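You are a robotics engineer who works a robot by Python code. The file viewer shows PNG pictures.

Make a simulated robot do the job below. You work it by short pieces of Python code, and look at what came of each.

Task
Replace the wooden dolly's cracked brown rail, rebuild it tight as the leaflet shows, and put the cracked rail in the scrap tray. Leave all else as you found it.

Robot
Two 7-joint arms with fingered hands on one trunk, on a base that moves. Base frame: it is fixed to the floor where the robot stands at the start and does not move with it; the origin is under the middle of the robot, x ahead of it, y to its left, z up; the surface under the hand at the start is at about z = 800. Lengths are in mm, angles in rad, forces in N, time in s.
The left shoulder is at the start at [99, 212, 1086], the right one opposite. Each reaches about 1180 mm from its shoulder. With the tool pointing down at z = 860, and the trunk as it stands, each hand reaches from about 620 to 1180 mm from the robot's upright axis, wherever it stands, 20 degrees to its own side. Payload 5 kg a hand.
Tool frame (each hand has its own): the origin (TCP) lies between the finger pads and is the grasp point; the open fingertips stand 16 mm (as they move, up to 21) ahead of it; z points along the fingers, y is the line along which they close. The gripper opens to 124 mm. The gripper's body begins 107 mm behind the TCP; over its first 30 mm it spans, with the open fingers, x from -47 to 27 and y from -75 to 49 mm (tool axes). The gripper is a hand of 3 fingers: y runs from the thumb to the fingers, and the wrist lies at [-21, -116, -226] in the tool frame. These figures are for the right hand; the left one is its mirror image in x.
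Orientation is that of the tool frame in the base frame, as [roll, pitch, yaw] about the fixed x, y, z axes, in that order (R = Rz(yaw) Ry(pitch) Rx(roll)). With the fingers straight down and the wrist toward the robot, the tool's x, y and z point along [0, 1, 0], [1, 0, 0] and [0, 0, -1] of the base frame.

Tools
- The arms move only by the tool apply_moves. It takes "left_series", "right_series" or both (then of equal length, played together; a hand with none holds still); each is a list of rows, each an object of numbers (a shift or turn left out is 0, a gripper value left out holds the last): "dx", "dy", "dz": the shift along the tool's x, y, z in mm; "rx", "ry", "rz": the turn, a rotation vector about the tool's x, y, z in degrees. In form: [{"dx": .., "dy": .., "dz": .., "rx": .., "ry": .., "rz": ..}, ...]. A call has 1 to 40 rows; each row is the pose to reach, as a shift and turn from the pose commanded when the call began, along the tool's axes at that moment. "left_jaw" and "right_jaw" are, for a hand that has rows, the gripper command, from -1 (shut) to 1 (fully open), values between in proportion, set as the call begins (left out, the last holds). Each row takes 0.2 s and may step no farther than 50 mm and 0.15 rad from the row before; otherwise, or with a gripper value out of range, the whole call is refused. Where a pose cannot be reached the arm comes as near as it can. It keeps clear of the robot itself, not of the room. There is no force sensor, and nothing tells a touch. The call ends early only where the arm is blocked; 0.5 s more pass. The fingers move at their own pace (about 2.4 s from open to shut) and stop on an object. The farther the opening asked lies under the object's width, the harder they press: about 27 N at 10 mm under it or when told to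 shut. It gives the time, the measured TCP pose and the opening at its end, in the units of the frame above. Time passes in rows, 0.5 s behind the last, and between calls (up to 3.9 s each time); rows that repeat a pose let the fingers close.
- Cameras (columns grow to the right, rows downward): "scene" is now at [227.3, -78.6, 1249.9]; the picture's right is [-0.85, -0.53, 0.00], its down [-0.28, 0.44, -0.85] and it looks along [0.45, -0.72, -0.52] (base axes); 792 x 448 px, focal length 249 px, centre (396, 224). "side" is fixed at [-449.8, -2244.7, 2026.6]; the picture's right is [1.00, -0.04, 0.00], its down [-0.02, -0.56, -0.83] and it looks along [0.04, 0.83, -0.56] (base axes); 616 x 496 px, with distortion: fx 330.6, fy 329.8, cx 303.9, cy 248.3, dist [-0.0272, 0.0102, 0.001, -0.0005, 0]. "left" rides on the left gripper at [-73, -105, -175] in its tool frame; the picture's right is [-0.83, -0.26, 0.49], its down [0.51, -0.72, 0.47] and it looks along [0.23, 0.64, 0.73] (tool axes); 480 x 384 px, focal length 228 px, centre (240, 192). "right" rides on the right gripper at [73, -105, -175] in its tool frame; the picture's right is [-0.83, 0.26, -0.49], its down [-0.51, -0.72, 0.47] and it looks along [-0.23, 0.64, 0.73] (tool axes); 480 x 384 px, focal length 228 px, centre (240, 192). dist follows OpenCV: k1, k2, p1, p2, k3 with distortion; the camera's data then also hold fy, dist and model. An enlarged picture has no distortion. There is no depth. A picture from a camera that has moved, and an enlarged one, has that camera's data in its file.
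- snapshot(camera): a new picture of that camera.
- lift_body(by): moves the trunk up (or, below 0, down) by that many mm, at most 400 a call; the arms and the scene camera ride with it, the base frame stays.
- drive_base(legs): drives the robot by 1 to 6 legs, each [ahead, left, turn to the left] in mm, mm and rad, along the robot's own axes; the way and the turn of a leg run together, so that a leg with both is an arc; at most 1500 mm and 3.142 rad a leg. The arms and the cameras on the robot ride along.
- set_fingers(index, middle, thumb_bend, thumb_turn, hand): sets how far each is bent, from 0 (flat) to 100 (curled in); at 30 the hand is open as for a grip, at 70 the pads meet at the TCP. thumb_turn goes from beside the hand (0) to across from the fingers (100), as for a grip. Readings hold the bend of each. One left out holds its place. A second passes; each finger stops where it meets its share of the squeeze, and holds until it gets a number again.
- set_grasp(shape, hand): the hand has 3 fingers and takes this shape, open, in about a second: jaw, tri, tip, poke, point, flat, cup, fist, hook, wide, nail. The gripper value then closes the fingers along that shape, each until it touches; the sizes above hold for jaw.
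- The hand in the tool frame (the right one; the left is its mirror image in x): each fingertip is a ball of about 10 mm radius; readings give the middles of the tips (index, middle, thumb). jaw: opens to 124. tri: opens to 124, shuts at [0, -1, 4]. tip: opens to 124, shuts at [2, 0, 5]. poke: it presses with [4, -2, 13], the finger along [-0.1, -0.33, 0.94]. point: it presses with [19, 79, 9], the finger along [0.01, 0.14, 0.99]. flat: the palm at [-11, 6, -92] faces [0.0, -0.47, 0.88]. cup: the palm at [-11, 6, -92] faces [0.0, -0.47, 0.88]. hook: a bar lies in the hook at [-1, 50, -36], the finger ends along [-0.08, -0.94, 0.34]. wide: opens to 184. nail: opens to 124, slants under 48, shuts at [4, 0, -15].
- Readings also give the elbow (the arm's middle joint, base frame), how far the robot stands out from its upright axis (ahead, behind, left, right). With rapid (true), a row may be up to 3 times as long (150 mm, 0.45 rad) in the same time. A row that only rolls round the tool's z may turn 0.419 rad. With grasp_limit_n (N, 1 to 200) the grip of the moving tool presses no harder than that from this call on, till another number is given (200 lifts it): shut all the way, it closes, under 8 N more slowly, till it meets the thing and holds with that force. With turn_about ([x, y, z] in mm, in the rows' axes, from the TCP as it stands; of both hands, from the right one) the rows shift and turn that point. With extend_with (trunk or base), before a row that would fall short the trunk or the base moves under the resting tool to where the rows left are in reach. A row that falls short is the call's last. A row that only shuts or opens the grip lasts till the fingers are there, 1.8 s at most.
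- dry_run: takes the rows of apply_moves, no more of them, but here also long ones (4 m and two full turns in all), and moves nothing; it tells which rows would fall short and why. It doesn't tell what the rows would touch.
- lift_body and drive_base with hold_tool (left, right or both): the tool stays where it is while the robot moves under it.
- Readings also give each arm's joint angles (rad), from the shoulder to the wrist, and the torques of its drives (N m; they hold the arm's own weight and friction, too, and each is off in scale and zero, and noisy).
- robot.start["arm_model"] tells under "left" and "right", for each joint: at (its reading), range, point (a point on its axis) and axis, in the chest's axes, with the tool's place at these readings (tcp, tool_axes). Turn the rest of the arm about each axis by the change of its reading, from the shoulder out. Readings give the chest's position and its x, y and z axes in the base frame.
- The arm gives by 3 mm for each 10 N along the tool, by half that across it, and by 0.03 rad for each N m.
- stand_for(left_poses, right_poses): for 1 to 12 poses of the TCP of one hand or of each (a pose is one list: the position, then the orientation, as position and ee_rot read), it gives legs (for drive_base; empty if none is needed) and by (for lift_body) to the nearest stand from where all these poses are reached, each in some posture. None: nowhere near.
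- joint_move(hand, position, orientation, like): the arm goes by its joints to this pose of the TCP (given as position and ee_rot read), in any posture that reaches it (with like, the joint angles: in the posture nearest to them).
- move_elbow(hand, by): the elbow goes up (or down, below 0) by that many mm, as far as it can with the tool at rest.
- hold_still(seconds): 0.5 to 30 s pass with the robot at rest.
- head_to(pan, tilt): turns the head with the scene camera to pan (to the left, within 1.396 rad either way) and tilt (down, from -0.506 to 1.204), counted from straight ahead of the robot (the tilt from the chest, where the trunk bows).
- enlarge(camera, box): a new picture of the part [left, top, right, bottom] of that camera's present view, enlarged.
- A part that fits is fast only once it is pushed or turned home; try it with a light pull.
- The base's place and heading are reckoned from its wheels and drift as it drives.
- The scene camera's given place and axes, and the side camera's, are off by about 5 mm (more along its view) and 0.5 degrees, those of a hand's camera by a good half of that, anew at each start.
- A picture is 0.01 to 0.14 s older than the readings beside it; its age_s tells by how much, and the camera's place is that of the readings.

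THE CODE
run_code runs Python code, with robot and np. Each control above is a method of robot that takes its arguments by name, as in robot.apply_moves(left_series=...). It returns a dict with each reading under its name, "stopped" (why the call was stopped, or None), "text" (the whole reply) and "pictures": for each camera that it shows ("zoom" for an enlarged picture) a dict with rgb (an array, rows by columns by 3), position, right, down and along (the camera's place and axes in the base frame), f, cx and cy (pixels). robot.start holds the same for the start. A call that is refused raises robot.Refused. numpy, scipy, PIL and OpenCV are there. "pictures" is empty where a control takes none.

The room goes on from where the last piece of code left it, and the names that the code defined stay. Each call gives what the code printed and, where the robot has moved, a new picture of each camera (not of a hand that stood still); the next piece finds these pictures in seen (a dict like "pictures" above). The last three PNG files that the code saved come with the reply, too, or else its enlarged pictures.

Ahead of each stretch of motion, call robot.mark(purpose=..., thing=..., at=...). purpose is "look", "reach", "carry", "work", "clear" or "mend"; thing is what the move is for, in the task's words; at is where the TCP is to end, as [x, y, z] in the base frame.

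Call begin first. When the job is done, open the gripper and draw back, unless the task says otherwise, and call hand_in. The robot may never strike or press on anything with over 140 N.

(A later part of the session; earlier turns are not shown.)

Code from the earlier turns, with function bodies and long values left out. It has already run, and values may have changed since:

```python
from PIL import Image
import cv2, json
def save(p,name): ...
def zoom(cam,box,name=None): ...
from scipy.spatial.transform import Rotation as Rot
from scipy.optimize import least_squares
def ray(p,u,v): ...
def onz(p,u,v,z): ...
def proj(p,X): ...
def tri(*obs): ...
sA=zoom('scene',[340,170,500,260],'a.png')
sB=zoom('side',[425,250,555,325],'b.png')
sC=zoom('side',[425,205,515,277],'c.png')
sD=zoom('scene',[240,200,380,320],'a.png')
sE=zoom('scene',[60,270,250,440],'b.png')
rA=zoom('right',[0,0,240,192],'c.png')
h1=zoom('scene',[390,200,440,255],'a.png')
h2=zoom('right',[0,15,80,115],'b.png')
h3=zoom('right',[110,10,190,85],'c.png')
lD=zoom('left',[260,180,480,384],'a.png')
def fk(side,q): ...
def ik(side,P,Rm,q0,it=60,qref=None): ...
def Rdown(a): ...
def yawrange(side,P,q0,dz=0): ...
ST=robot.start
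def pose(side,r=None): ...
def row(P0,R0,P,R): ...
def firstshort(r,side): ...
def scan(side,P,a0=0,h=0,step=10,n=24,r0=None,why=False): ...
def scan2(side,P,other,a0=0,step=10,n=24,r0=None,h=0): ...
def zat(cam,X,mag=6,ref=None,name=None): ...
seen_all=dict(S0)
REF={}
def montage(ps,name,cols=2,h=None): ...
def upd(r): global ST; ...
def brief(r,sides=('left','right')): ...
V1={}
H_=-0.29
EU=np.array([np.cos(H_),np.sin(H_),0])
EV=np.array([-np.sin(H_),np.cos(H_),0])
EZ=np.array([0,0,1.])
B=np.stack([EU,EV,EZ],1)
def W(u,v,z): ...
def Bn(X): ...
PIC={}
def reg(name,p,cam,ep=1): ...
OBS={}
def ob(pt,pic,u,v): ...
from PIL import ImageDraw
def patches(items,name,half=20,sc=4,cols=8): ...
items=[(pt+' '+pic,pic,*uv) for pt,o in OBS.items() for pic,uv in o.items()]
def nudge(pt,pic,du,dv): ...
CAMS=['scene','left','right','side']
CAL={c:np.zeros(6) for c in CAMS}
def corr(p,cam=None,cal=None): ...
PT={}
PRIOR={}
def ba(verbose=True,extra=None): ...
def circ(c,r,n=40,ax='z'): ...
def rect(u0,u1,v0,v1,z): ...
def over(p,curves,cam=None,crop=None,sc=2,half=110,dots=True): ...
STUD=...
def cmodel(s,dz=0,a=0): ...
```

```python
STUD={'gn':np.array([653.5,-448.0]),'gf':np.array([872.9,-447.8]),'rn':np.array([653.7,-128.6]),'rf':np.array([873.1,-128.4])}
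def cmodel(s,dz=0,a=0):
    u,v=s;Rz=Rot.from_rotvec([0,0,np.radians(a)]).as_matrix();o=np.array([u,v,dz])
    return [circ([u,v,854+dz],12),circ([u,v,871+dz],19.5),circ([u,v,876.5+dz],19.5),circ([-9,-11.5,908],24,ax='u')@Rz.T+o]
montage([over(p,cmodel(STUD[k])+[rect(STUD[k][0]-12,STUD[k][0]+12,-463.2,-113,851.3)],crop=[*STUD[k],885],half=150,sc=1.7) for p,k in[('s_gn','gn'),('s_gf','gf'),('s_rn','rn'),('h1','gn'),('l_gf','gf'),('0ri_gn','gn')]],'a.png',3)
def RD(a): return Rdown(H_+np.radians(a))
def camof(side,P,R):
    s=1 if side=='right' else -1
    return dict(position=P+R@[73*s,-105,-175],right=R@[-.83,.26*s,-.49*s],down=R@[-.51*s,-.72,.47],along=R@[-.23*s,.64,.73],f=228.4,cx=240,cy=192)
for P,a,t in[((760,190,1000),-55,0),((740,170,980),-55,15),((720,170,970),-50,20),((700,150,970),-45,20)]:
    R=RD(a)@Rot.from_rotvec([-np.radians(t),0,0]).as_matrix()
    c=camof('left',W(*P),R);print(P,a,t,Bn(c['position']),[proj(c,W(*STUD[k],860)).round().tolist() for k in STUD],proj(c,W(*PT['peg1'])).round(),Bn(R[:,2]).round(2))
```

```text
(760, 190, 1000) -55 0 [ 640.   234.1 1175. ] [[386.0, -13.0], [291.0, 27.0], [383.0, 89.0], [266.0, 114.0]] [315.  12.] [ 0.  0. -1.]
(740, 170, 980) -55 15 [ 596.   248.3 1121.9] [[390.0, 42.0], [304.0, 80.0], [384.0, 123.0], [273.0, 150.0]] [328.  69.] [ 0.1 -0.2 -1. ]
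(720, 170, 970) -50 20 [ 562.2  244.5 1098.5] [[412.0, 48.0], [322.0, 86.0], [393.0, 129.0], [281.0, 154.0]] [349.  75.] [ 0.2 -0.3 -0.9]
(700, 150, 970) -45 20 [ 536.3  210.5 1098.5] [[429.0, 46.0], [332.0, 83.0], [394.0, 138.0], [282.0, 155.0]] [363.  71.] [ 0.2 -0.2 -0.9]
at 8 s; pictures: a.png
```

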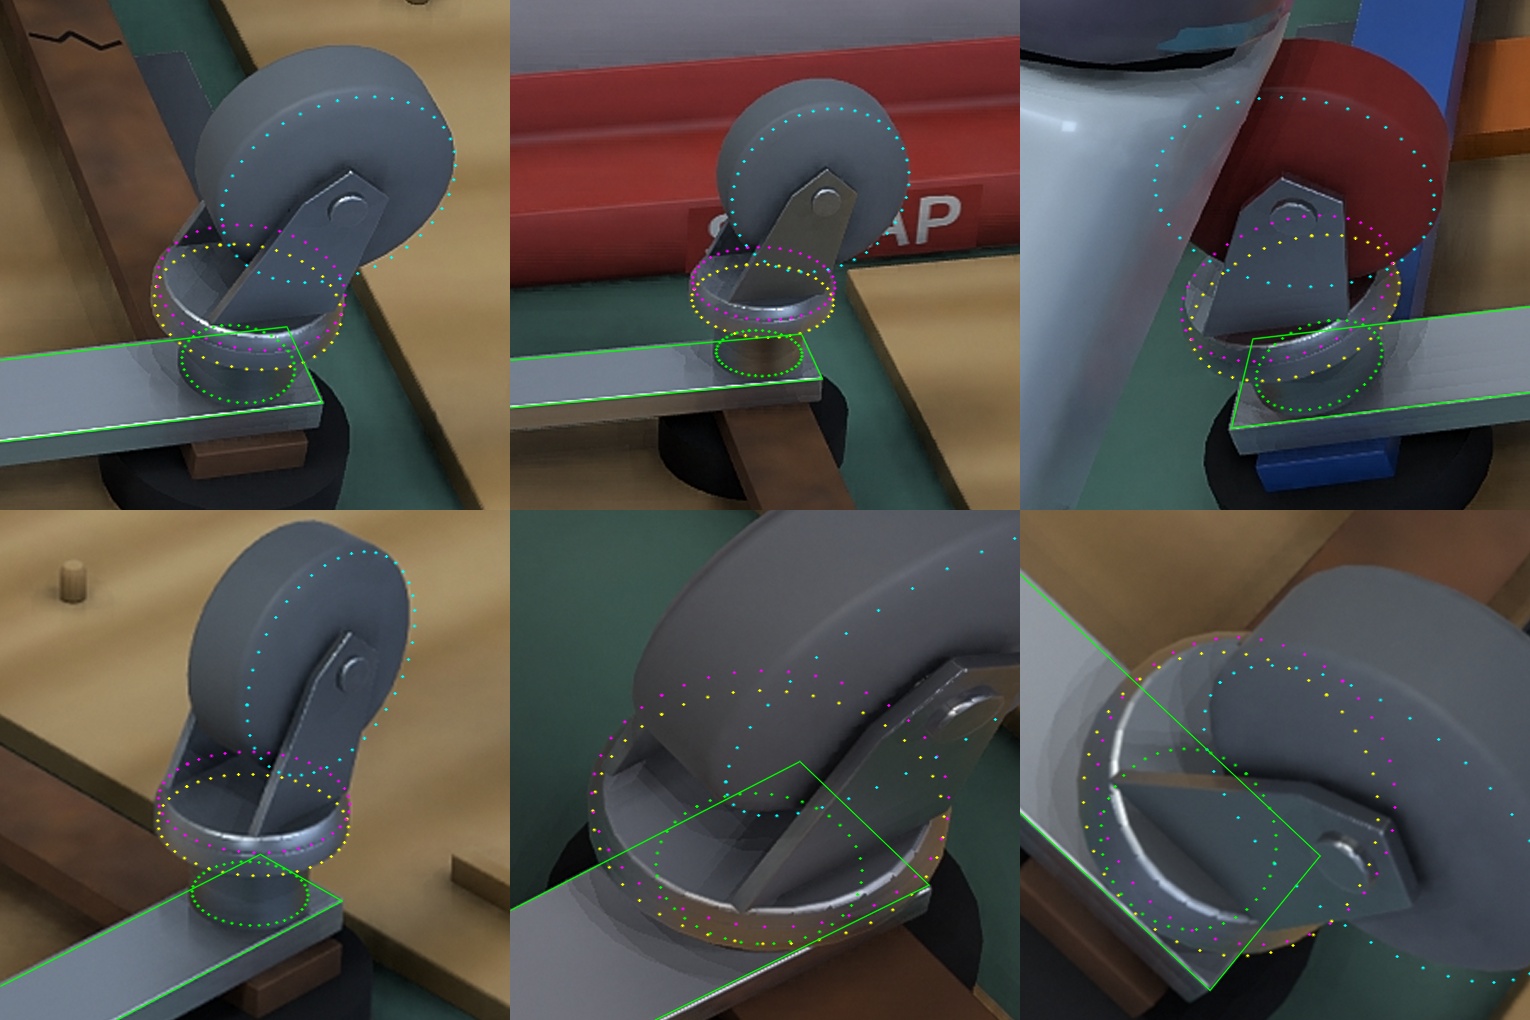

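```python
from scipy.spatial.transform import Slerp
CMD={}
def sync(side=None):
    for s in([side] if side else('left','right')): CMD[s]=pose(s)
sync()
def meas(side):
    P,R=pose(side);y=B.T@R[:,1];return Bn(P),np.degrees(np.arctan2(y[1],y[0])),(B.T@R[:,2])
def show(*sides):
    for s in sides or('left','right'):
        P,a,z=meas(s);e=Bn(pose(s)[0]-CMD[s][0]);w=B.T@Rot.from_matrix(pose(s)[1]@CMD[s][1].T).as_rotvec()*1000
        print(f"{s} t={ST['time']} P={P} yaw={a:.1f} err={e} rerr(mrad)={w} w={ST[s+'_gripper_width']} stop={ST['stopped']}")
def spline(side,wps,step=42,rstep=0.13,n=None,start=None,rnd=25):
    # smooth path through waypoints [(P_bench,R)], eased at both ends
    P0,R0=start or CMD[side]
    Ps=[P0]+[W(*p) for p,_ in wps];Rs=[R0]+[r for _,r in wps]
    L=[max(np.linalg.norm(Ps[i+1]-Ps[i])/step,Rot.from_matrix(Rs[i].T@Rs[i+1]).magnitude()/rstep,1e-3) for i in range(len(wps))]
    s=np.r_[0,np.cumsum(L)];tot=s[-1];sl=Slerp(s,Rot.from_matrix(np.array(Rs)))
    n=n or max(1,int(np.ceil(tot+(1.6 if tot>1.5 else 0))))
    wgt=np.ones(n)
    if n>=4: wgt[0]=0.55;wgt[-1]=0.3;wgt[-2]=0.75
    t=np.minimum(np.cumsum(wgt)/wgt.sum()*tot,tot);Ps=np.array(Ps)
    return [(np.array([np.interp(x,s,Ps[:,j]) for j in range(3)]),sl([x])[0].as_matrix()) for x in t]
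def jaw(w): return float(np.clip(w/62.-1,-1,1))
def play(left=None,right=None,lj=None,rj=None,dry=False,**kw):
    ser={'left':left,'right':right};n=max(len(v) for v in ser.values() if v);args=dict(kw)
    for s,v in ser.items():
        if v:
            v=list(v)+[v[-1]]*(n-len(v));args[s+'_series']=[row(*CMD[s],P,R) for P,R in v]
    if dry:
        r=robot.dry_run(**{k:v for k,v in args.items() if k.endswith('series')});print(n,'rows:',r['text'][:400]);return r
    if lj is not None: args['left_jaw']=lj
    if rj is not None: args['right_jaw']=rj
    r=upd(robot.apply_moves(**args))
    for s,v in ser.items():
        if v: CMD[s]=v[-1]
    if r['stopped']: print('STOPPED',r['stopped']);print(r['text'][:600]);sync()
    return r
def mark(purpose,thing,P): robot.mark(purpose=purpose,thing=thing,at=[float(x) for x in W(*P)])
RLpark=RD(-55)@Rot.from_rotvec([-np.radians(15),0,0]).as_matrix();PLpark=(735,185,985)
show()
l=spline('left',[(PLpark,RLpark)]);r_=spline('right',[((653.5,-456,975),RD(0))],n=len(l))
play(l,r_,dry=True)
```

```text
left t=8.4 P=[ 864.9 -278.6  989.2] yaw=-0.4 err=[0. 0. 0.] rerr(mrad)=[0. 0. 0.] w=123.8 stop=None
right t=8.4 P=[ 494.7 -903.2  974.2] yaw=-0.5 err=[0. 0. 0.] rerr(mrad)=[0. 0. 0.] w=123.6 stop=None
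14 rows: every row is in reach
left fingertips at the last pose, as now bent (base frame): [[770.0, -101.0, 999.0], [793.0, -94.0, 998.0], [734.0, 33.0, 964.0]]
right fingertips at the last pose, as now bent (base frame): [[566.0, -636.0, 970.0], [560.0, -661.0, 969.0], [427.0, -604.0, 972.0]]
at 8 s; pictures: scene, side
```

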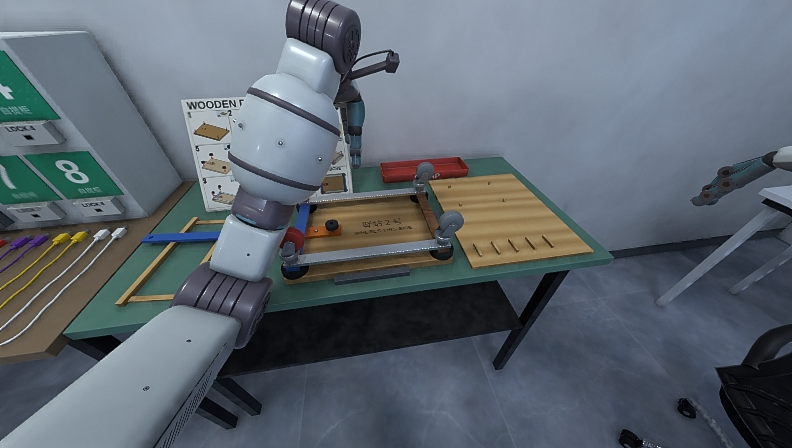

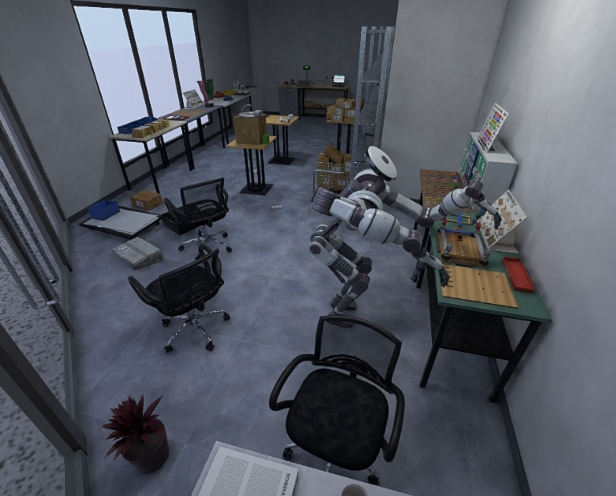

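```python
mark('reach','near grey caster',(653.5,-456,975))
r=play(l,r_,rj=jaw(64));show();brief(r)
print(r['right_fingertips'],r['left_elbow'],r['right_elbow'],r['chest position'])
def grab(name,cam,P,mag=6):
    return reg(name,zat(cam,W(*P),mag),cam)
grab('r1_gn','right',[653.5,-452,885],4);grab('l1_rn','left',[653.7,-135,880],6);grab('l1_rf','left',[873,-135,880],6);grab('l1_gn','left',[653.7,-450,880],6)
montage([over(p,cmodel(STUD[k])+[rect(STUD[k][0]-12,STUD[k][0]+12,-463.2,-113,851.3)],sc=1.5) for p,k in[('r1_gn','gn'),('l1_rn','rn'),('l1_rf','rf'),('l1_gn','gn')]],'a.png',2)
```

```text
left t=12.1 P=[735.5 185.1 986.5] yaw=-55.2 err=[0.5 0.1 1.5] rerr(mrad)=[ 6.1 -3.1 -1.9] w=123.8 stop=None
right t=12.1 P=[ 653.1 -456.1  973.8] yaw=-0.2 err=[-0.4 -0.1 -1.2] rerr(mrad)=[-2.   2.6 -2.8] w=63.3 stop=None
t=12.1 stopped=None
 left: [757.7, -32.9, 986.5] rot [2.883, -0.006, 0.319] w 123.8 q [1.297, 0.852, 0.141, 1.67, 1.562, -1.733, -0.602]
 right: [495.4, -623.8, 973.8] rot [-3.139, 0.002, 1.278] w 63.3 q [0.127, 2.347, 0.614, 2.309, 1.342, -0.899, 1.445]
[[7.5, 41.3, 4.2], [-16.5, 42.8, 4.8], [-0.1, -42.5, 3.5]] [412.7, 193.9, 863.1] [61.4, -863.3, 1377.1] [17.7, -286.8, 1098.0]
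at 12 s; pictures: scene, right, left, side, a.png
```

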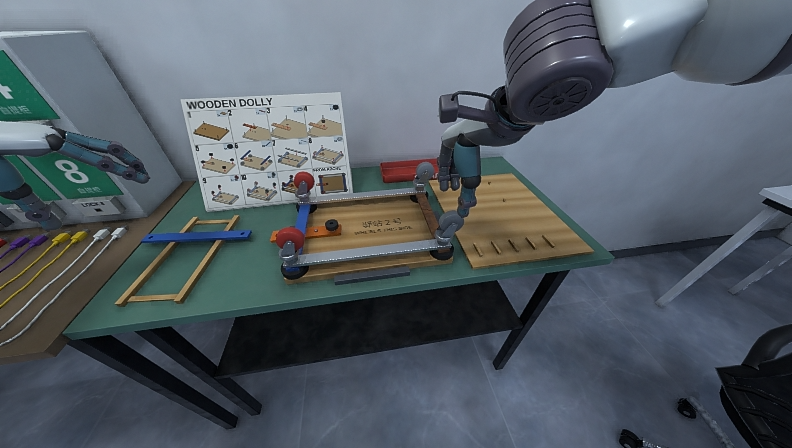

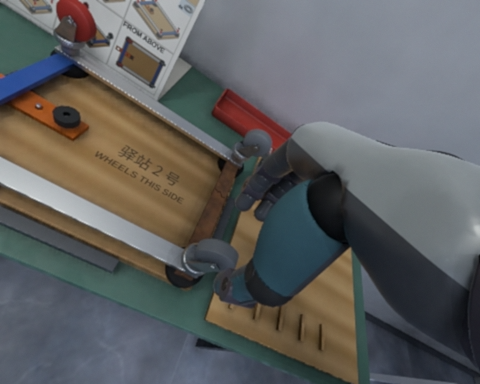

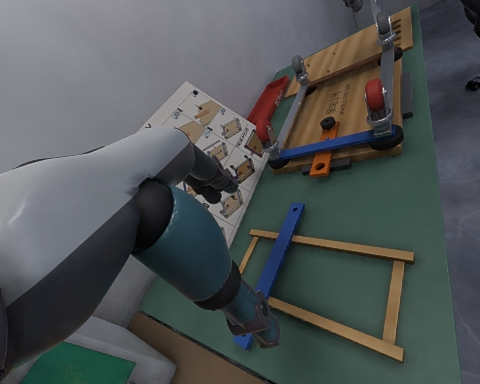

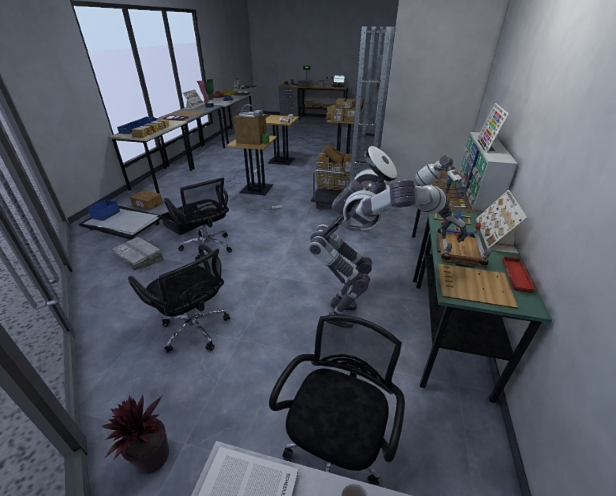

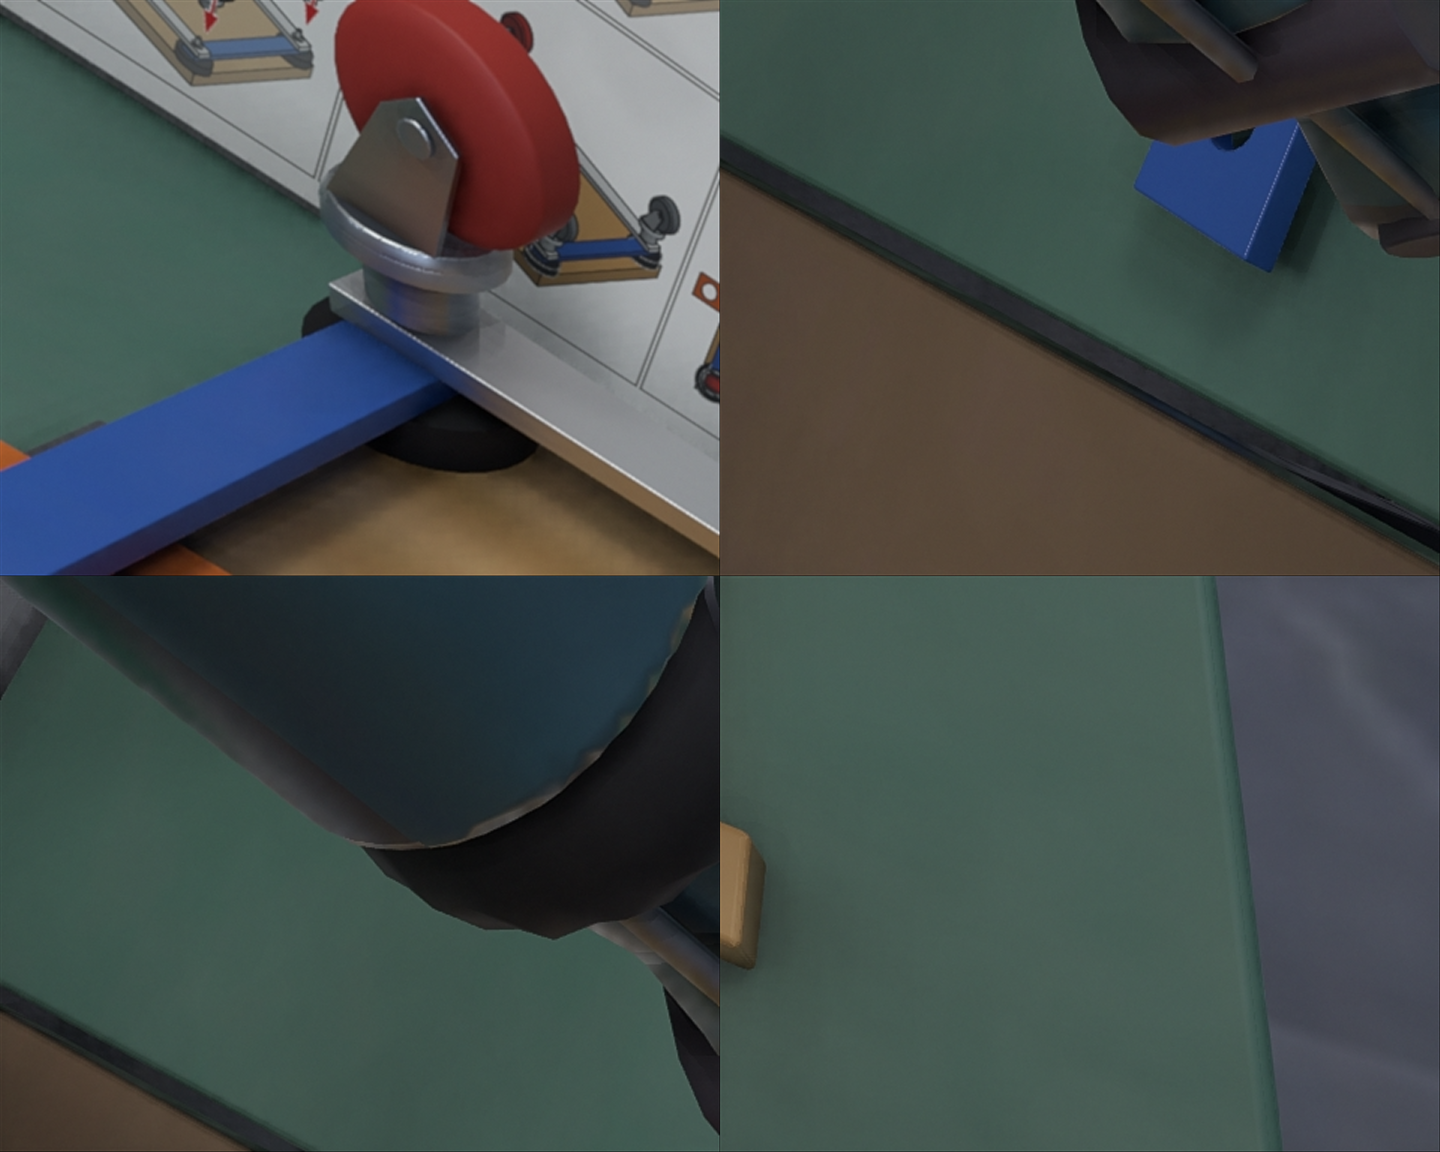

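```python
PIC['r1_rf']=PIC['r1_gn']
_snapt={}
def fresh(cam):
    if _snapt.get(cam)!=ST['time']:
        seen_all[cam]=robot.snapshot(camera=cam)['pictures'][cam];_snapt[cam]=ST['time']
def grab(name,cam,P,mag=6):
    fresh(cam);return reg(name,zat(cam,W(*P),mag),cam)
grab('r1_gn','right',[653.5,-452,885],4);grab('l1_rn','left',[653.7,-135,880],6);grab('l1_rf','left',[873,-135,880],6);grab('l1_gn','left',[653.7,-450,880],6)
grab('l1_gf','left',[873,-450,880],6);grab('r1_gf','right',[873,-450,880],6)
montage([over(p,cmodel(STUD[k])+[rect(STUD[k][0]-12,STUD[k][0]+12,-463.2,-113,851.3)],sc=1.2) for p,k in[('r1_gn','gn'),('r1_gf','gf'),('r1_rf','rf'),('l1_rn','rn'),('l1_rf','rf'),('l1_gn','gn')]],'a.png',3)
```

```text
at 12 s; pictures: a.png
```

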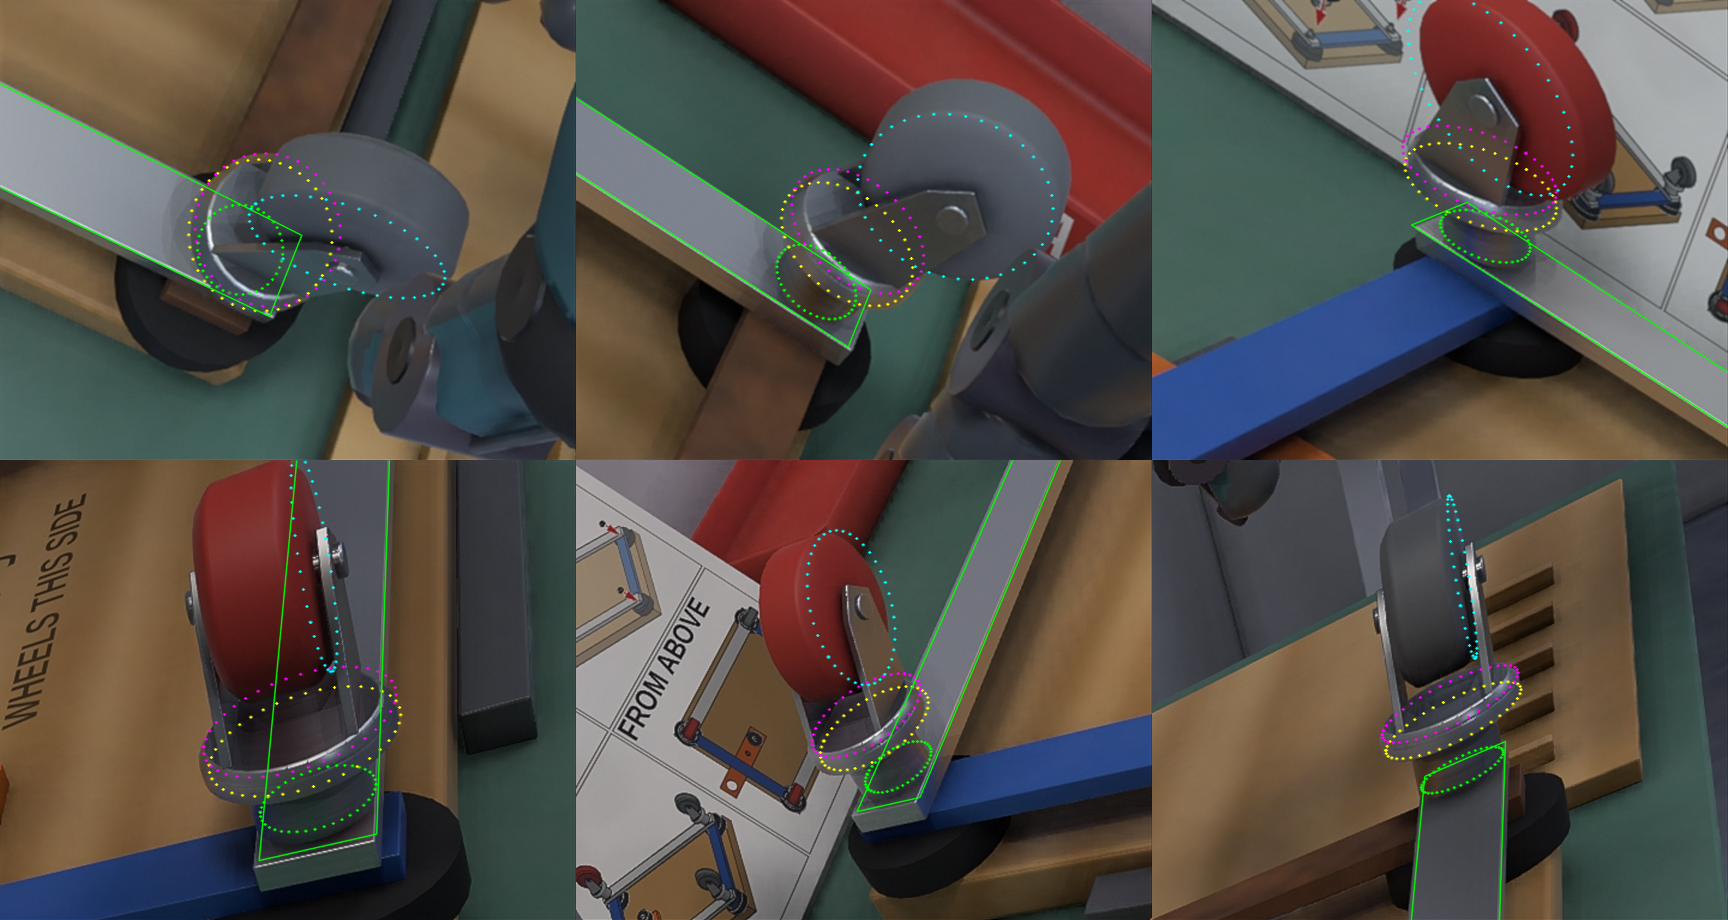

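```python
new=[('apx_gf','r1_gf',327.5,157),('riv_gf','r1_gf',314,184),('barF_Rf','r1_gf',230,292),('barN_Rf','r1_gn',227,265),('apx_gn','r1_gn',300,210),('apx_rf','r1_rf',279,66),('riv_rf','r1_rf',274,92),('barF_Lf','r1_rf',217,189),
('barN_Lf','l1_rn',315,316),('apx_rn','l1_rn',268,57),('barF_Lf','l1_rf',286,285),('apx_rf','l1_rf',237,104),('pbNL','l1_gn',407,251),('apx_gn','l1_gn',267,69)]
grab('s1_rf','scene',[873,-135,870],6);grab('s1_rn','scene',[653,-135,870],6);grab('s1_bl','scene',[807,129,818],5);grab('l1_bR','left',[795,19,819],6);grab('l1_kn','left',[762,-190,840],6);grab('r1_kn','right',[762,-190,840],6)
def pred(pt,pic): return (pt,pic,*proj(corr(PIC[pic]),W(*PT[pt])))
PT['barF_Lf']=np.array([861,-113,851.2])
new+=[pred(*a) for a in[('barF_Lf','s1_rf'),('apx_rf','s1_rf'),('riv_rf','s1_rf'),('blueR','s1_bl'),('blueL','s1_bl'),('blueR','l1_bR'),('knob','l1_kn'),('pin','l1_kn'),('knob','r1_kn'),('pin','r1_kn')]]
patches([(a+' '+b,b,u,v) for a,b,u,v in new],'a.png')
```

```text
at 12 s; pictures: a.png
```

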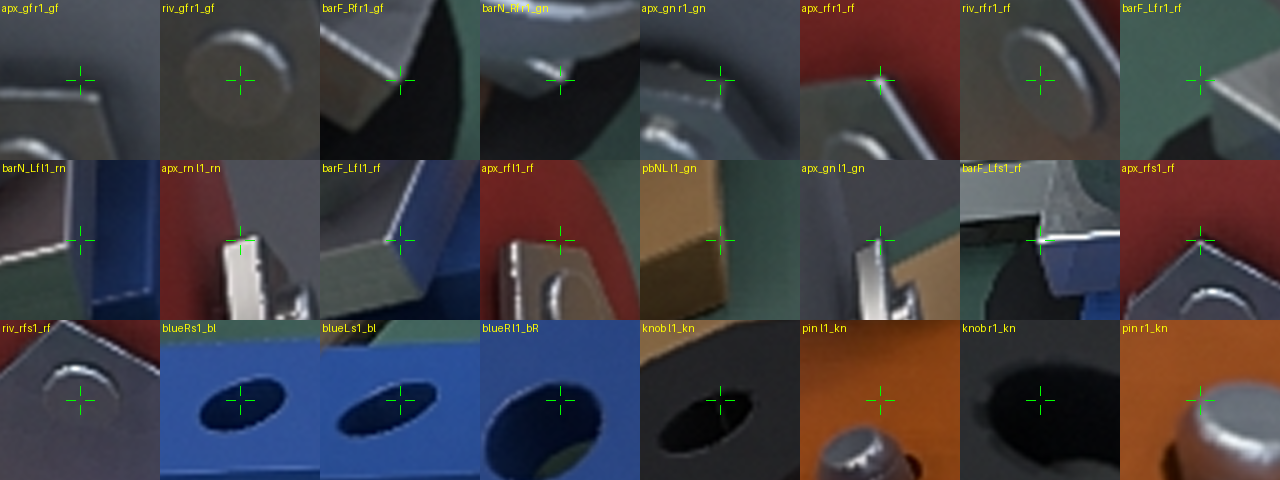

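```python
def addobs(new,d):
    for (a,b,u,v),x in zip(new,d):
        if x is not None: ob(a,b,u+(x[0]-80)/4,v+(x[1]-80)/4)
addobs(new,[(99,97),(76,80),(78,80),(83,81),(80,105),(79,82),(87,86),(91,82),(68,85),(96,77),(66,81),(98,89),(81,68),(80,80),(81,80),(80,83),(80,82),(83,85),(68,89),(63,113),(66,104),(61,121),(105,94),(125,90)])
ba()
for k in PT:
    if k[:3] in('riv','apx','bar','peg','blu'): print(k,PT[k])
```

```text
scene [ 0.7  2.6 -1.7  1.3  0.1  4.1]
left [ 1.5 -1.   0.6  2.6 -0.9 -0.9]
right [-2.5  0.7 -3.3 -5.   0.7  0.7]
side [-1.1 -5.5 -2.2 -1.9 -3.9  3.8]
ep [-2.6 -3.8  0.9]
rms mm 0.6917219844087958
worst [('apx_rf', 'l1_rf', [-4.3, -0.6]), ('blueL', 'lD', [-1.5, 2.8]), ('pbNL', 'sB', [-1.3, -0.7]), ('pbFL', 'sB', [0.3, 1.3]), ('pbFR', '0sc_gf', [1.0, -0.2]), ('blueR', 'sD', [-0.7, 0.8])]
peg1 [ 830.5 -563.9  819.4]
peg2 [ 929.9 -563.7  819.5]
peg3 [ 829.8 -698.1  819.6]
peg4 [ 929.4 -697.9  819.8]
riv_gn [ 635.7 -460.5  908. ]
riv_gf [ 856.3 -461.3  907.4]
riv_rn [ 636.4 -141.2  907.4]
riv_rf [ 857.1 -141.4  906.9]
apx_gn [ 637.8 -460.2  917. ]
apx_gf [ 858.6 -461.5  916.1]
apx_rn [ 639.1 -141.   915.6]
apx_rf [ 858.6 -141.6  915.5]
barN_Rf [ 639.  -464.2  851.6]
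barN_Lf [ 640.4 -113.4  850.3]
barF_Rf [ 859.9 -465.3  850.3]
blueR [795.   19.1 819.1]
blueL [817.  236.6 819.6]
barF_Lf [ 861.3 -113.9  850. ]
at 12 s; pictures: none, as the robot has not moved
```

```python
del OBS['apx_rf']['l1_rf']
from scipy.sparse import lil_matrix
GRP={}
def gkey(p,cam=None): return (cam or p['cam'],)+tuple(np.round(p['position'],1))+tuple(np.round(p['along'],3))
def corr(p,cam=None,cal=None,grp=None):
    cal=cal or CAL;cam=cam or p['cam'];c=cal[cam].copy()
    g=(GRP if grp is None else grp).get(gkey(p,cam))
    if g is not None: c=c+g
    Rc=np.stack([p['right'],p['down'],p['along']],1).astype(float)
    pos=np.array(p['position'],float)+Rc@c[:3]
    Rc=Rc@Rot.from_rotvec(c[3:]/1000).as_matrix()
    if p.get('ep',1)==0 and cam!='side':
        e=cal['ep'];Rz=Rot.from_rotvec([0,0,e[2]/1000]).as_matrix();pos=Rz@pos+[e[0],e[1],0];Rc=Rz@Rc
    q=dict(p);q.update(position=pos,right=Rc[:,0],down=Rc[:,1],along=Rc[:,2]);return q
def ba(verbose=True,extra=None):
    names=[k for k,o in OBS.items() if len(o)>=2 or k in PRIOR]
    pics=sorted({p for k in names for p in OBS[k]});gs=sorted({gkey(PIC[p]) for p in pics if PIC[p]['cam']!='side'})
    X0=[W(*PRIOR[k][0]) if k in PRIOR else tri(*[(corr(PIC[p]),*uv) for p,uv in OBS[k].items()])[0] for k in names]
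    x0=np.r_[np.concatenate([CAL[c] for c in CAMS]),CAL['ep'],np.concatenate([GRP.get(g,np.zeros(6)) for g in gs]),np.ravel(X0)]
    sig=np.r_[[4,4,7,7,7,7],[2.5,2.5,4,4,4,4],[2.5,2.5,4,4,4,4],[6,6,9,9,9,9],[5,5,8],np.concatenate([[.4,.4,.4,1.5,1.5,1.5] for g in gs])];n0=len(sig)
    def un(x):
        cal={c:x[6*i:6*i+6] for i,c in enumerate(CAMS)};cal['ep']=x[24:27];return cal,{g:x[27+6*i:33+6*i] for i,g in enumerate(gs)},x[n0:].reshape(-1,3)
    byp={p:[(i,k,OBS[k][p]) for i,k in enumerate(names) if p in OBS[k]] for p in pics}
    def f(x,det=False):
        cal,grp,X=un(x);res=[x[:n0]/sig];D=[]
        for p,L in byp.items():
            q=corr(PIC[p],cal=cal,grp=grp);Xk=X[[i for i,_,_ in L]];d=(Xk-q['position'])@q['along'];e=proj(q,Xk)-np.array([uv for _,_,uv in L])
            res.append((e/np.hypot(1.0,0.2*q['f']/d)[:,None]).ravel())
            if det: D+=[(k,p,ee*dd/q['f']) for (_,k,_),ee,dd in zip(L,e,d)]
        for k,Xk in zip(names,X):
            if k in PRIOR: res.append((Bn(Xk)-PRIOR[k][0])/PRIOR[k][1])
        if extra: res.append(extra({k:Bn(v) for k,v in zip(names,X)}))
        return D if det else np.concatenate(res)
    s=least_squares(f,x0,loss='soft_l1',f_scale=2,x_scale='jac',max_nfev=15)
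    cal,grp,X=un(s.x);CAL.update(cal);GRP.update(grp);PT.update({k:Bn(v) for k,v in zip(names,X)})
    if verbose:
        for c in CAL: print(c,CAL[c])
        D=f(s.x,True);print('rms mm',np.sqrt(np.mean([e@e for _,_,e in D])))
        print('worst',[(k,p,e.round(1).tolist()) for k,p,e in sorted(D,key=lambda t:-t[2]@t[2])[:6]])
    return s
def level(P):
    z=lambda ks:[(P[k][2]-np.mean([P[j][2] for j in ks]))/0.3 for k in ks]
    return np.r_[z(['barN_Rf','barN_Lf','barF_Rf','barF_Lf']),z(['peg1','peg2','peg3','peg4']),z(['pbNL','pbFL','pbFR']),z(['blueR','blueL']),z(['apx_gn','apx_gf','apx_rn','apx_rf'])]
s=ba(extra=level)
for g,v in GRP.items(): print(g[:4],v)
for k in PT:
    if k[:3] in('riv','apx','bar','peg','blu'): print(k,PT[k])
```

```text
scene [ 0.2  0.9 -0.1  0.3 -1.5  4.9]
left [ 0.2 -2.3  2.7 -0.5 -0.9  0.4]
right [-1.6  0.5 -0.8 -1.5 -1.7  1.7]
side [-0.8 -3.  -1.4 -1.1 -3.   2.8]
ep [-2.1 -2.2  0.3]
rms mm 0.32345842396249064
worst [('pbFL', 'sB', [-0.0, 1.0]), ('pbNL', 'sB', [-0.8, -0.2]), ('pbFR', '0sc_gf', [0.8, 0.0]), ('crackR', '0sc_gn', [-0.3, -0.7]), ('peg2', 's_peg', [-0.0, 0.7]), ('blueL', 'lD', [-0.4, 0.6])]
('left', np.float64(624.2), np.float64(-552.7), np.float64(1165.1)) [ 0.1 -0.1  0.   0.3  0.3 -0.2]
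('left', np.float64(639.7), np.float64(83.5), np.float64(1129.3)) [ 0.  -0.1  0.   0.3 -0.  -0. ]
('left', np.float64(742.2), np.float64(-75.8), np.float64(1164.0)) [-0.1  0.1 -0.  -0.7 -0.4  0.3]
('right', np.float64(135.6), np.float64(-907.8), np.float64(1147.9)) [-0.1  0.1 -0.  -0.8 -0.6 -0.2]
('right', np.float64(378.3), np.float64(-557.4), np.float64(1147.9)) [ 0.2  0.1  0.1 -0.8  1.5  0.3]
('right', np.float64(414.6), np.float64(-526.3), np.float64(1147.8)) [-0.2 -0.2 -0.1  1.4 -1.1  0.1]
('scene', np.float64(187.5), np.float64(-353.1), np.float64(1236.3)) [ 0.1 -0.1 -0.1 -0.2 -0.4 -0.1]
('scene', np.float64(188.1), np.float64(-353.3), np.float64(1235.8)) [-0.1 -0.   0.1  0.3  0.3  0.5]
('scene', np.float64(227.3), np.float64(-78.6), np.float64(1249.9)) [-0.1  0.1 -0.  -0.1  0.  -0.1]
peg1 [ 832.9 -562.6  819. ]
peg2 [ 932.3 -562.3  819. ]
peg3 [ 832.2 -697.   818.9]
peg4 [ 931.9 -696.6  819. ]
riv_gn [ 638.1 -459.6  907.7]
riv_gf [ 858.  -459.8  907.5]
riv_rn [ 638.7 -140.2  907.6]
riv_rf [ 858.8 -140.5  907.4]
apx_gn [ 640.5 -459.6  916.2]
apx_gf [ 860.4 -460.   916.1]
apx_rn [ 641.3 -140.   916. ]
apx_rf [ 861.  -140.5  916.1]
barN_Rf [ 641.8 -463.4  850.9]
barN_Lf [ 642.4 -112.3  850.9]
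barF_Rf [ 861.4 -463.5  850.8]
blueR [796.7  19.8 820.1]
blueL [819.6 238.3 820.1]
barF_Lf [ 862.7 -112.8  850.9]
at 12 s; pictures: none, as the robot has not moved
```

```python
STUD={'gn':np.array([653.9,-448.2]),'gf':np.array([873.8,-448.3]),'rn':np.array([654.5,-128.3]),'rf':np.array([874.4,-128.6])}
def cpose(s,yaw,sg,z):
    # TCP pose holding a caster on axis s; sg = sign of the trail along tool x
    R=RD(yaw);xs=-4.5-7*sg
    return (Bn(W(s[0],s[1],z)-R[:,0]*xs),R)
def hold(side,n=1): return [CMD[side]]*n
ZG=902
sync('right')
p=cpose(STUD['gn'],0,-1,ZG)
mark('reach','near grey caster',p[0])
r=play(right=spline('right',[p],step=30));show('right')
r=play(right=hold('right'),rj=-1,grasp_limit_n=200);show('right');print(r['right_fingertips'],r['right_bend'],r['right_joint torques'])
def look(tag,P,cams=('scene','right','left'),curves=None,mags=None,name='a.png',half=None,sc=1.2):
    mags=dict({'scene':6,'right':4,'left':6,'side':6},**(mags or {}));T=[]
    for c in cams:
        q=grab(tag+'_'+c,c,P,mags[c])
        T.append(over(q,curves or [],crop=P,half=190,sc=sc) if c in('scene','side') else over(q,curves or [],sc=sc))
    montage(T,name,min(3,len(T)))
look('g1',[*STUD['gn'],885])
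```

```text
right t=13.6 P=[ 654.5 -452.   903. ] yaw=-0.2 err=[ 0.6 -1.3  1. ] rerr(mrad)=[-2.   0.6 -2.8] w=63.3 stop=None
right t=16.5 P=[ 655.4 -452.1  901.7] yaw=-0.2 err=[ 1.5 -1.4 -0.3] rerr(mrad)=[-2.   0.6 -2.8] w=19.9 stop=None
[[8.8, 20.2, 5.7], [-16.2, 19.8, 5.3], [0.2, -21.0, 2.3]] [63.0, 63.0, 63.0, 100.0] [30.78, 11.04, 17.44, -5.69, -0.25, 0.85, -0.04]
at 16 s; pictures: scene, right, side, a.png
```

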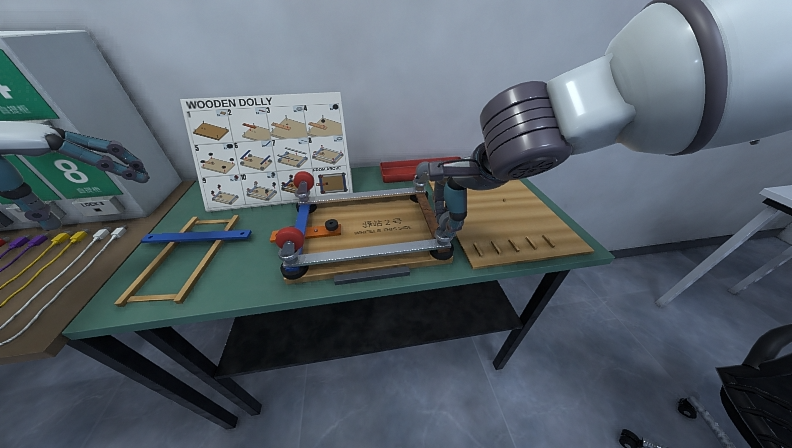

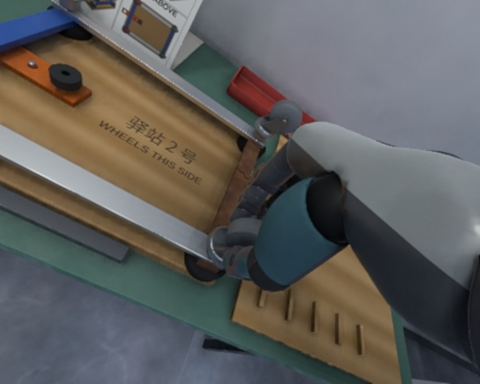

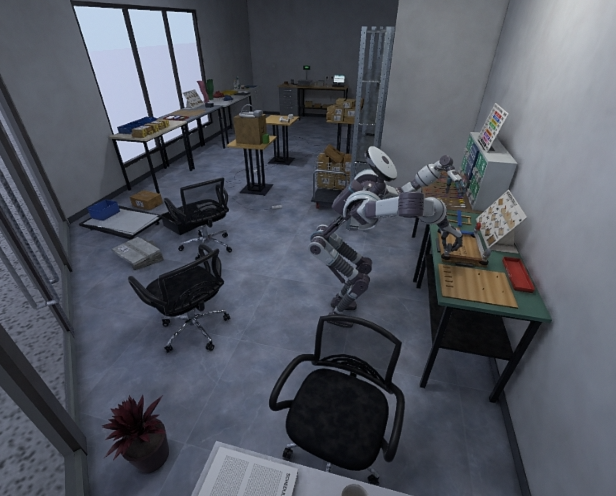

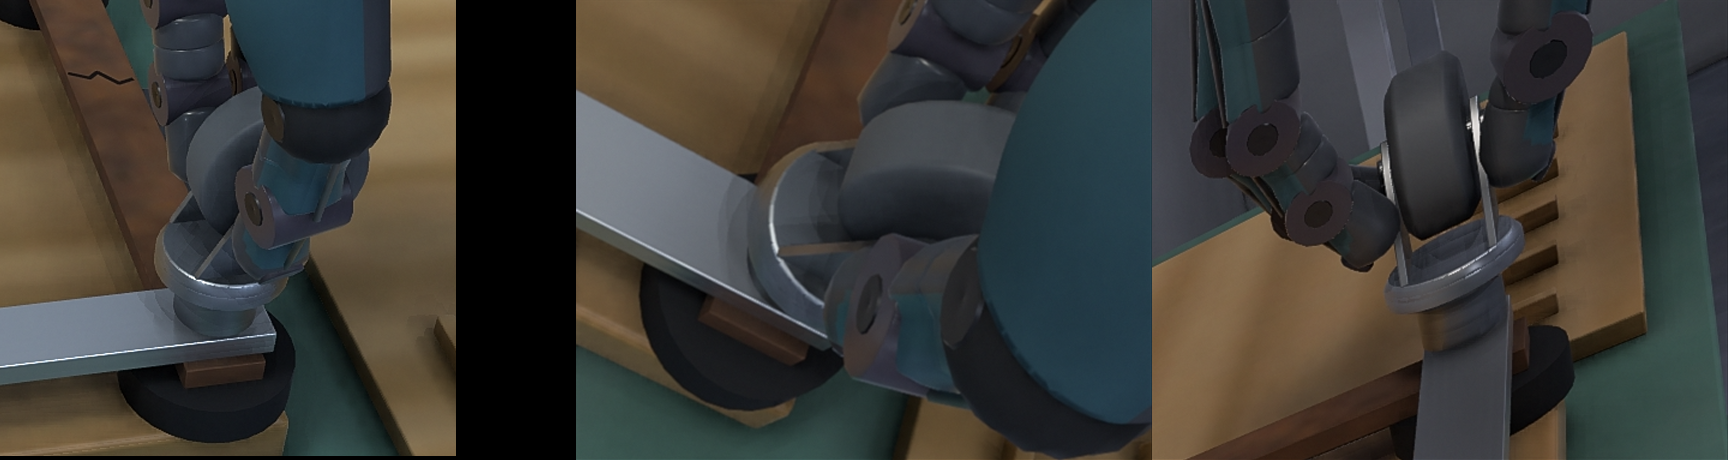

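```python
LOG=[]
def turn(side,axis_tool,deg,rise=0,rate=20,slow=0,rj=None,shift=(0,0),slow_end=0):
    # roll about a vertical axis through axis_tool (x,y in tool frame); deg>0 anticlockwise from above
    P0,R0=CMD[side];A=abs(deg);steps=[6.,10.][:slow] if slow else [rate*0.55]
    tail=[rate*0.6,rate*0.3] if not slow_end else [10.]+[6.]*slow_end
    rest=A-sum(steps)-sum(tail)
    if rest<=0: n=max(2,int(np.ceil(A/7)));steps=[A/n]*n
    else: n=int(np.ceil(rest/rate));steps=steps+[rest/n]*n+tail
    an=np.cumsum(steps)*np.sign(deg);c=np.array([axis_tool[0],axis_tool[1],0.])
    sh=R0.T@W(shift[0],shift[1],0)
    rows=[dict(dx=float(sh[0]*a/deg),dy=float(sh[1]*a/deg),dz=float(-rise*a/deg),rz=float(-a)) for a in an]
    args={side+'_series':rows,'turn_about':c.tolist()}
    if rj is not None: args[side+'_jaw']=rj
    r=upd(robot.apply_moves(**args))
    Rr=Rot.from_rotvec([0,0,np.radians(-deg)]).as_matrix()
    CMD[side]=(P0+R0@(c+[sh[0],sh[1],-rise]-Rr@c),R0@Rr)
    if r['stopped']: print('STOPPED',r['stopped']);print(r['text'][:500]);sync(side)
    return r
mark('work','near grey caster',cpose(STUD['gn'],110,-1,ZG+0.7)[0])
try:
    r=turn('right',(2.5,0),110,rise=0.7,rate=18,slow=2)
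except robot.Refused as e: print('refused',e)
show('right');print(r['right_fingertips'],r['right_bend'],r['right_joint torques'],r['right_joint angles'])
look('t1',[*STUD['gn'],885],curves=cmodel(STUD['gn'],0,110))
```

```text
right t=18.9 P=[ 657.7 -446.9  901.9] yaw=110.1 err=[ 1.5  0.5 -0.8] rerr(mrad)=[12.7 -3.9  1.6] w=19.7 stop=None
[[8.8, 20.2, 5.7], [-16.9, 20.1, 4.7], [-1.3, -20.9, 2.4]] [63.0, 63.0, 63.0, 100.0] [39.72, 4.05, 19.07, -4.37, 1.54, -1.16, 0.29] [-0.531, 2.201, 1.119, 1.861, 2.403, -1.133, -1.285]
at 19 s; pictures: scene, right, side, a.png
```

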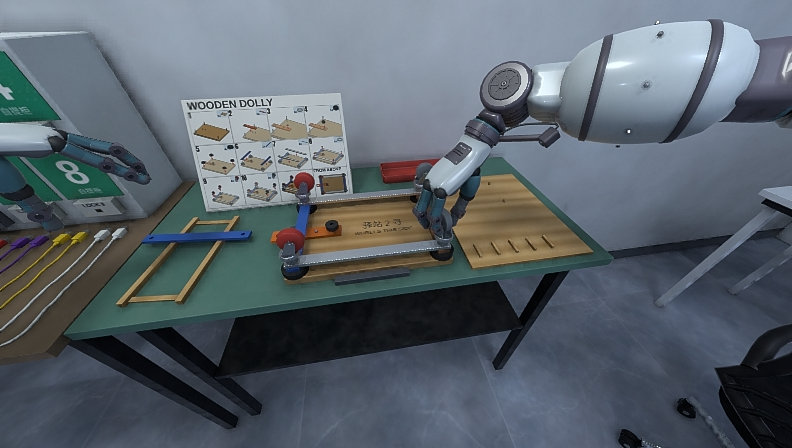

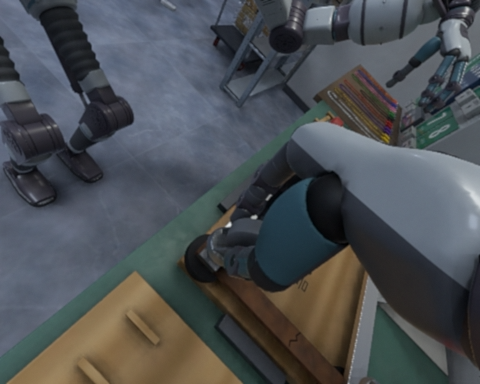

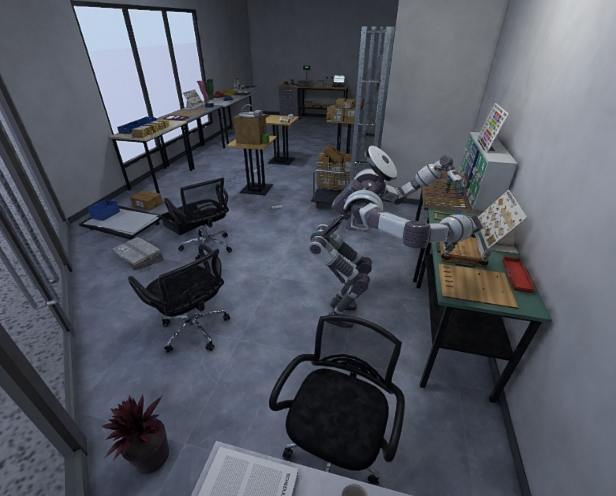

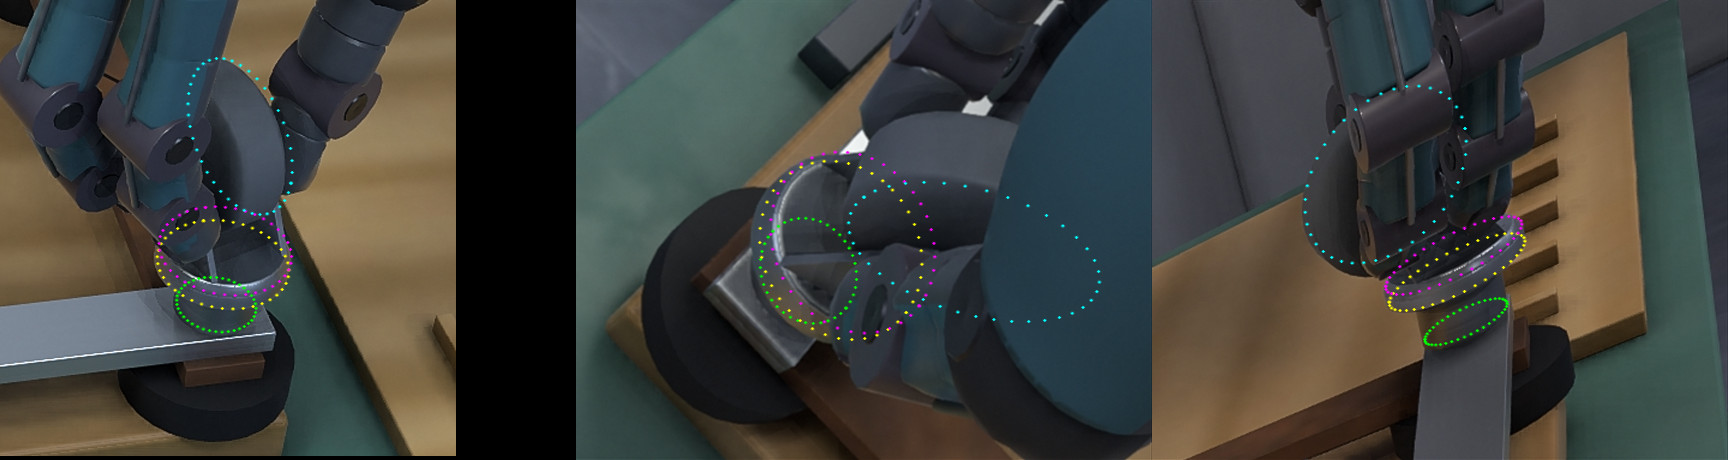

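```python
def cmp(tags,cam,P,half=70,sc=3.5,curves=[]):
    return [over(t+'_'+cam,curves,crop=P,half=half,sc=sc) for t in tags]
s=STUD['gn']
montage(cmp(['g1','t1'],'left',[*s,864],curves=[circ([*s,871],19.5,20)])+cmp(['g1','t1'],'scene',[*s,864],curves=[circ([*s,871],19.5,20)]),'a.png',2)
```

```text
at 19 s; pictures: a.png
```

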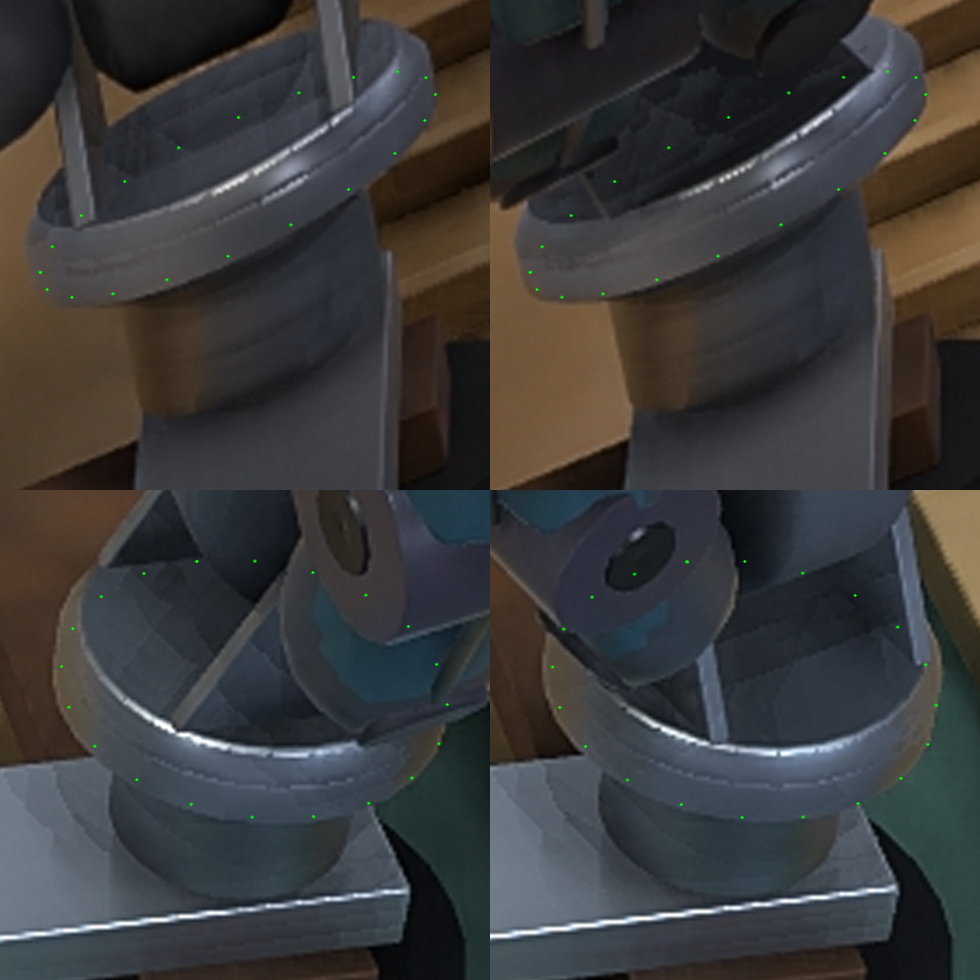

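```python
def rel(side,d,n=1,**kw):
    P0,R0=CMD[side];ser=[(P0+W(*d)*(i+1)/n,R0) for i in range(n)]
    return play(**{side:ser},**kw)
mark('work','near grey caster',Bn(CMD['right'][0])+[0,0,2.2])
r=rel('right',(0,0,2.2));show('right');print(r['right_fingertips'],r['right_joint torques'])
for c in('left','scene'): grab('p1_'+c,c,[*s,885])
montage(cmp(['t1','p1'],'left',[*s,864],curves=[circ([*s,871],19.5,20)])+cmp(['t1','p1'],'scene',[*s,864],curves=[circ([*s,871],19.5,20)]),'a.png',2)
```

```text
right t=19.3 P=[ 657.7 -446.9  902. ] yaw=110.2 err=[ 1.5  0.5 -2.9] rerr(mrad)=[12.  -2.   3.6] w=19.7 stop=None
[[8.8, 20.2, 5.7], [-16.9, 20.1, 4.7], [-1.3, -20.9, 2.4]] [40.38, 4.22, 20.04, -5.19, 1.9, -1.29, 0.21]
at 19 s; pictures: scene, side, a.png
```

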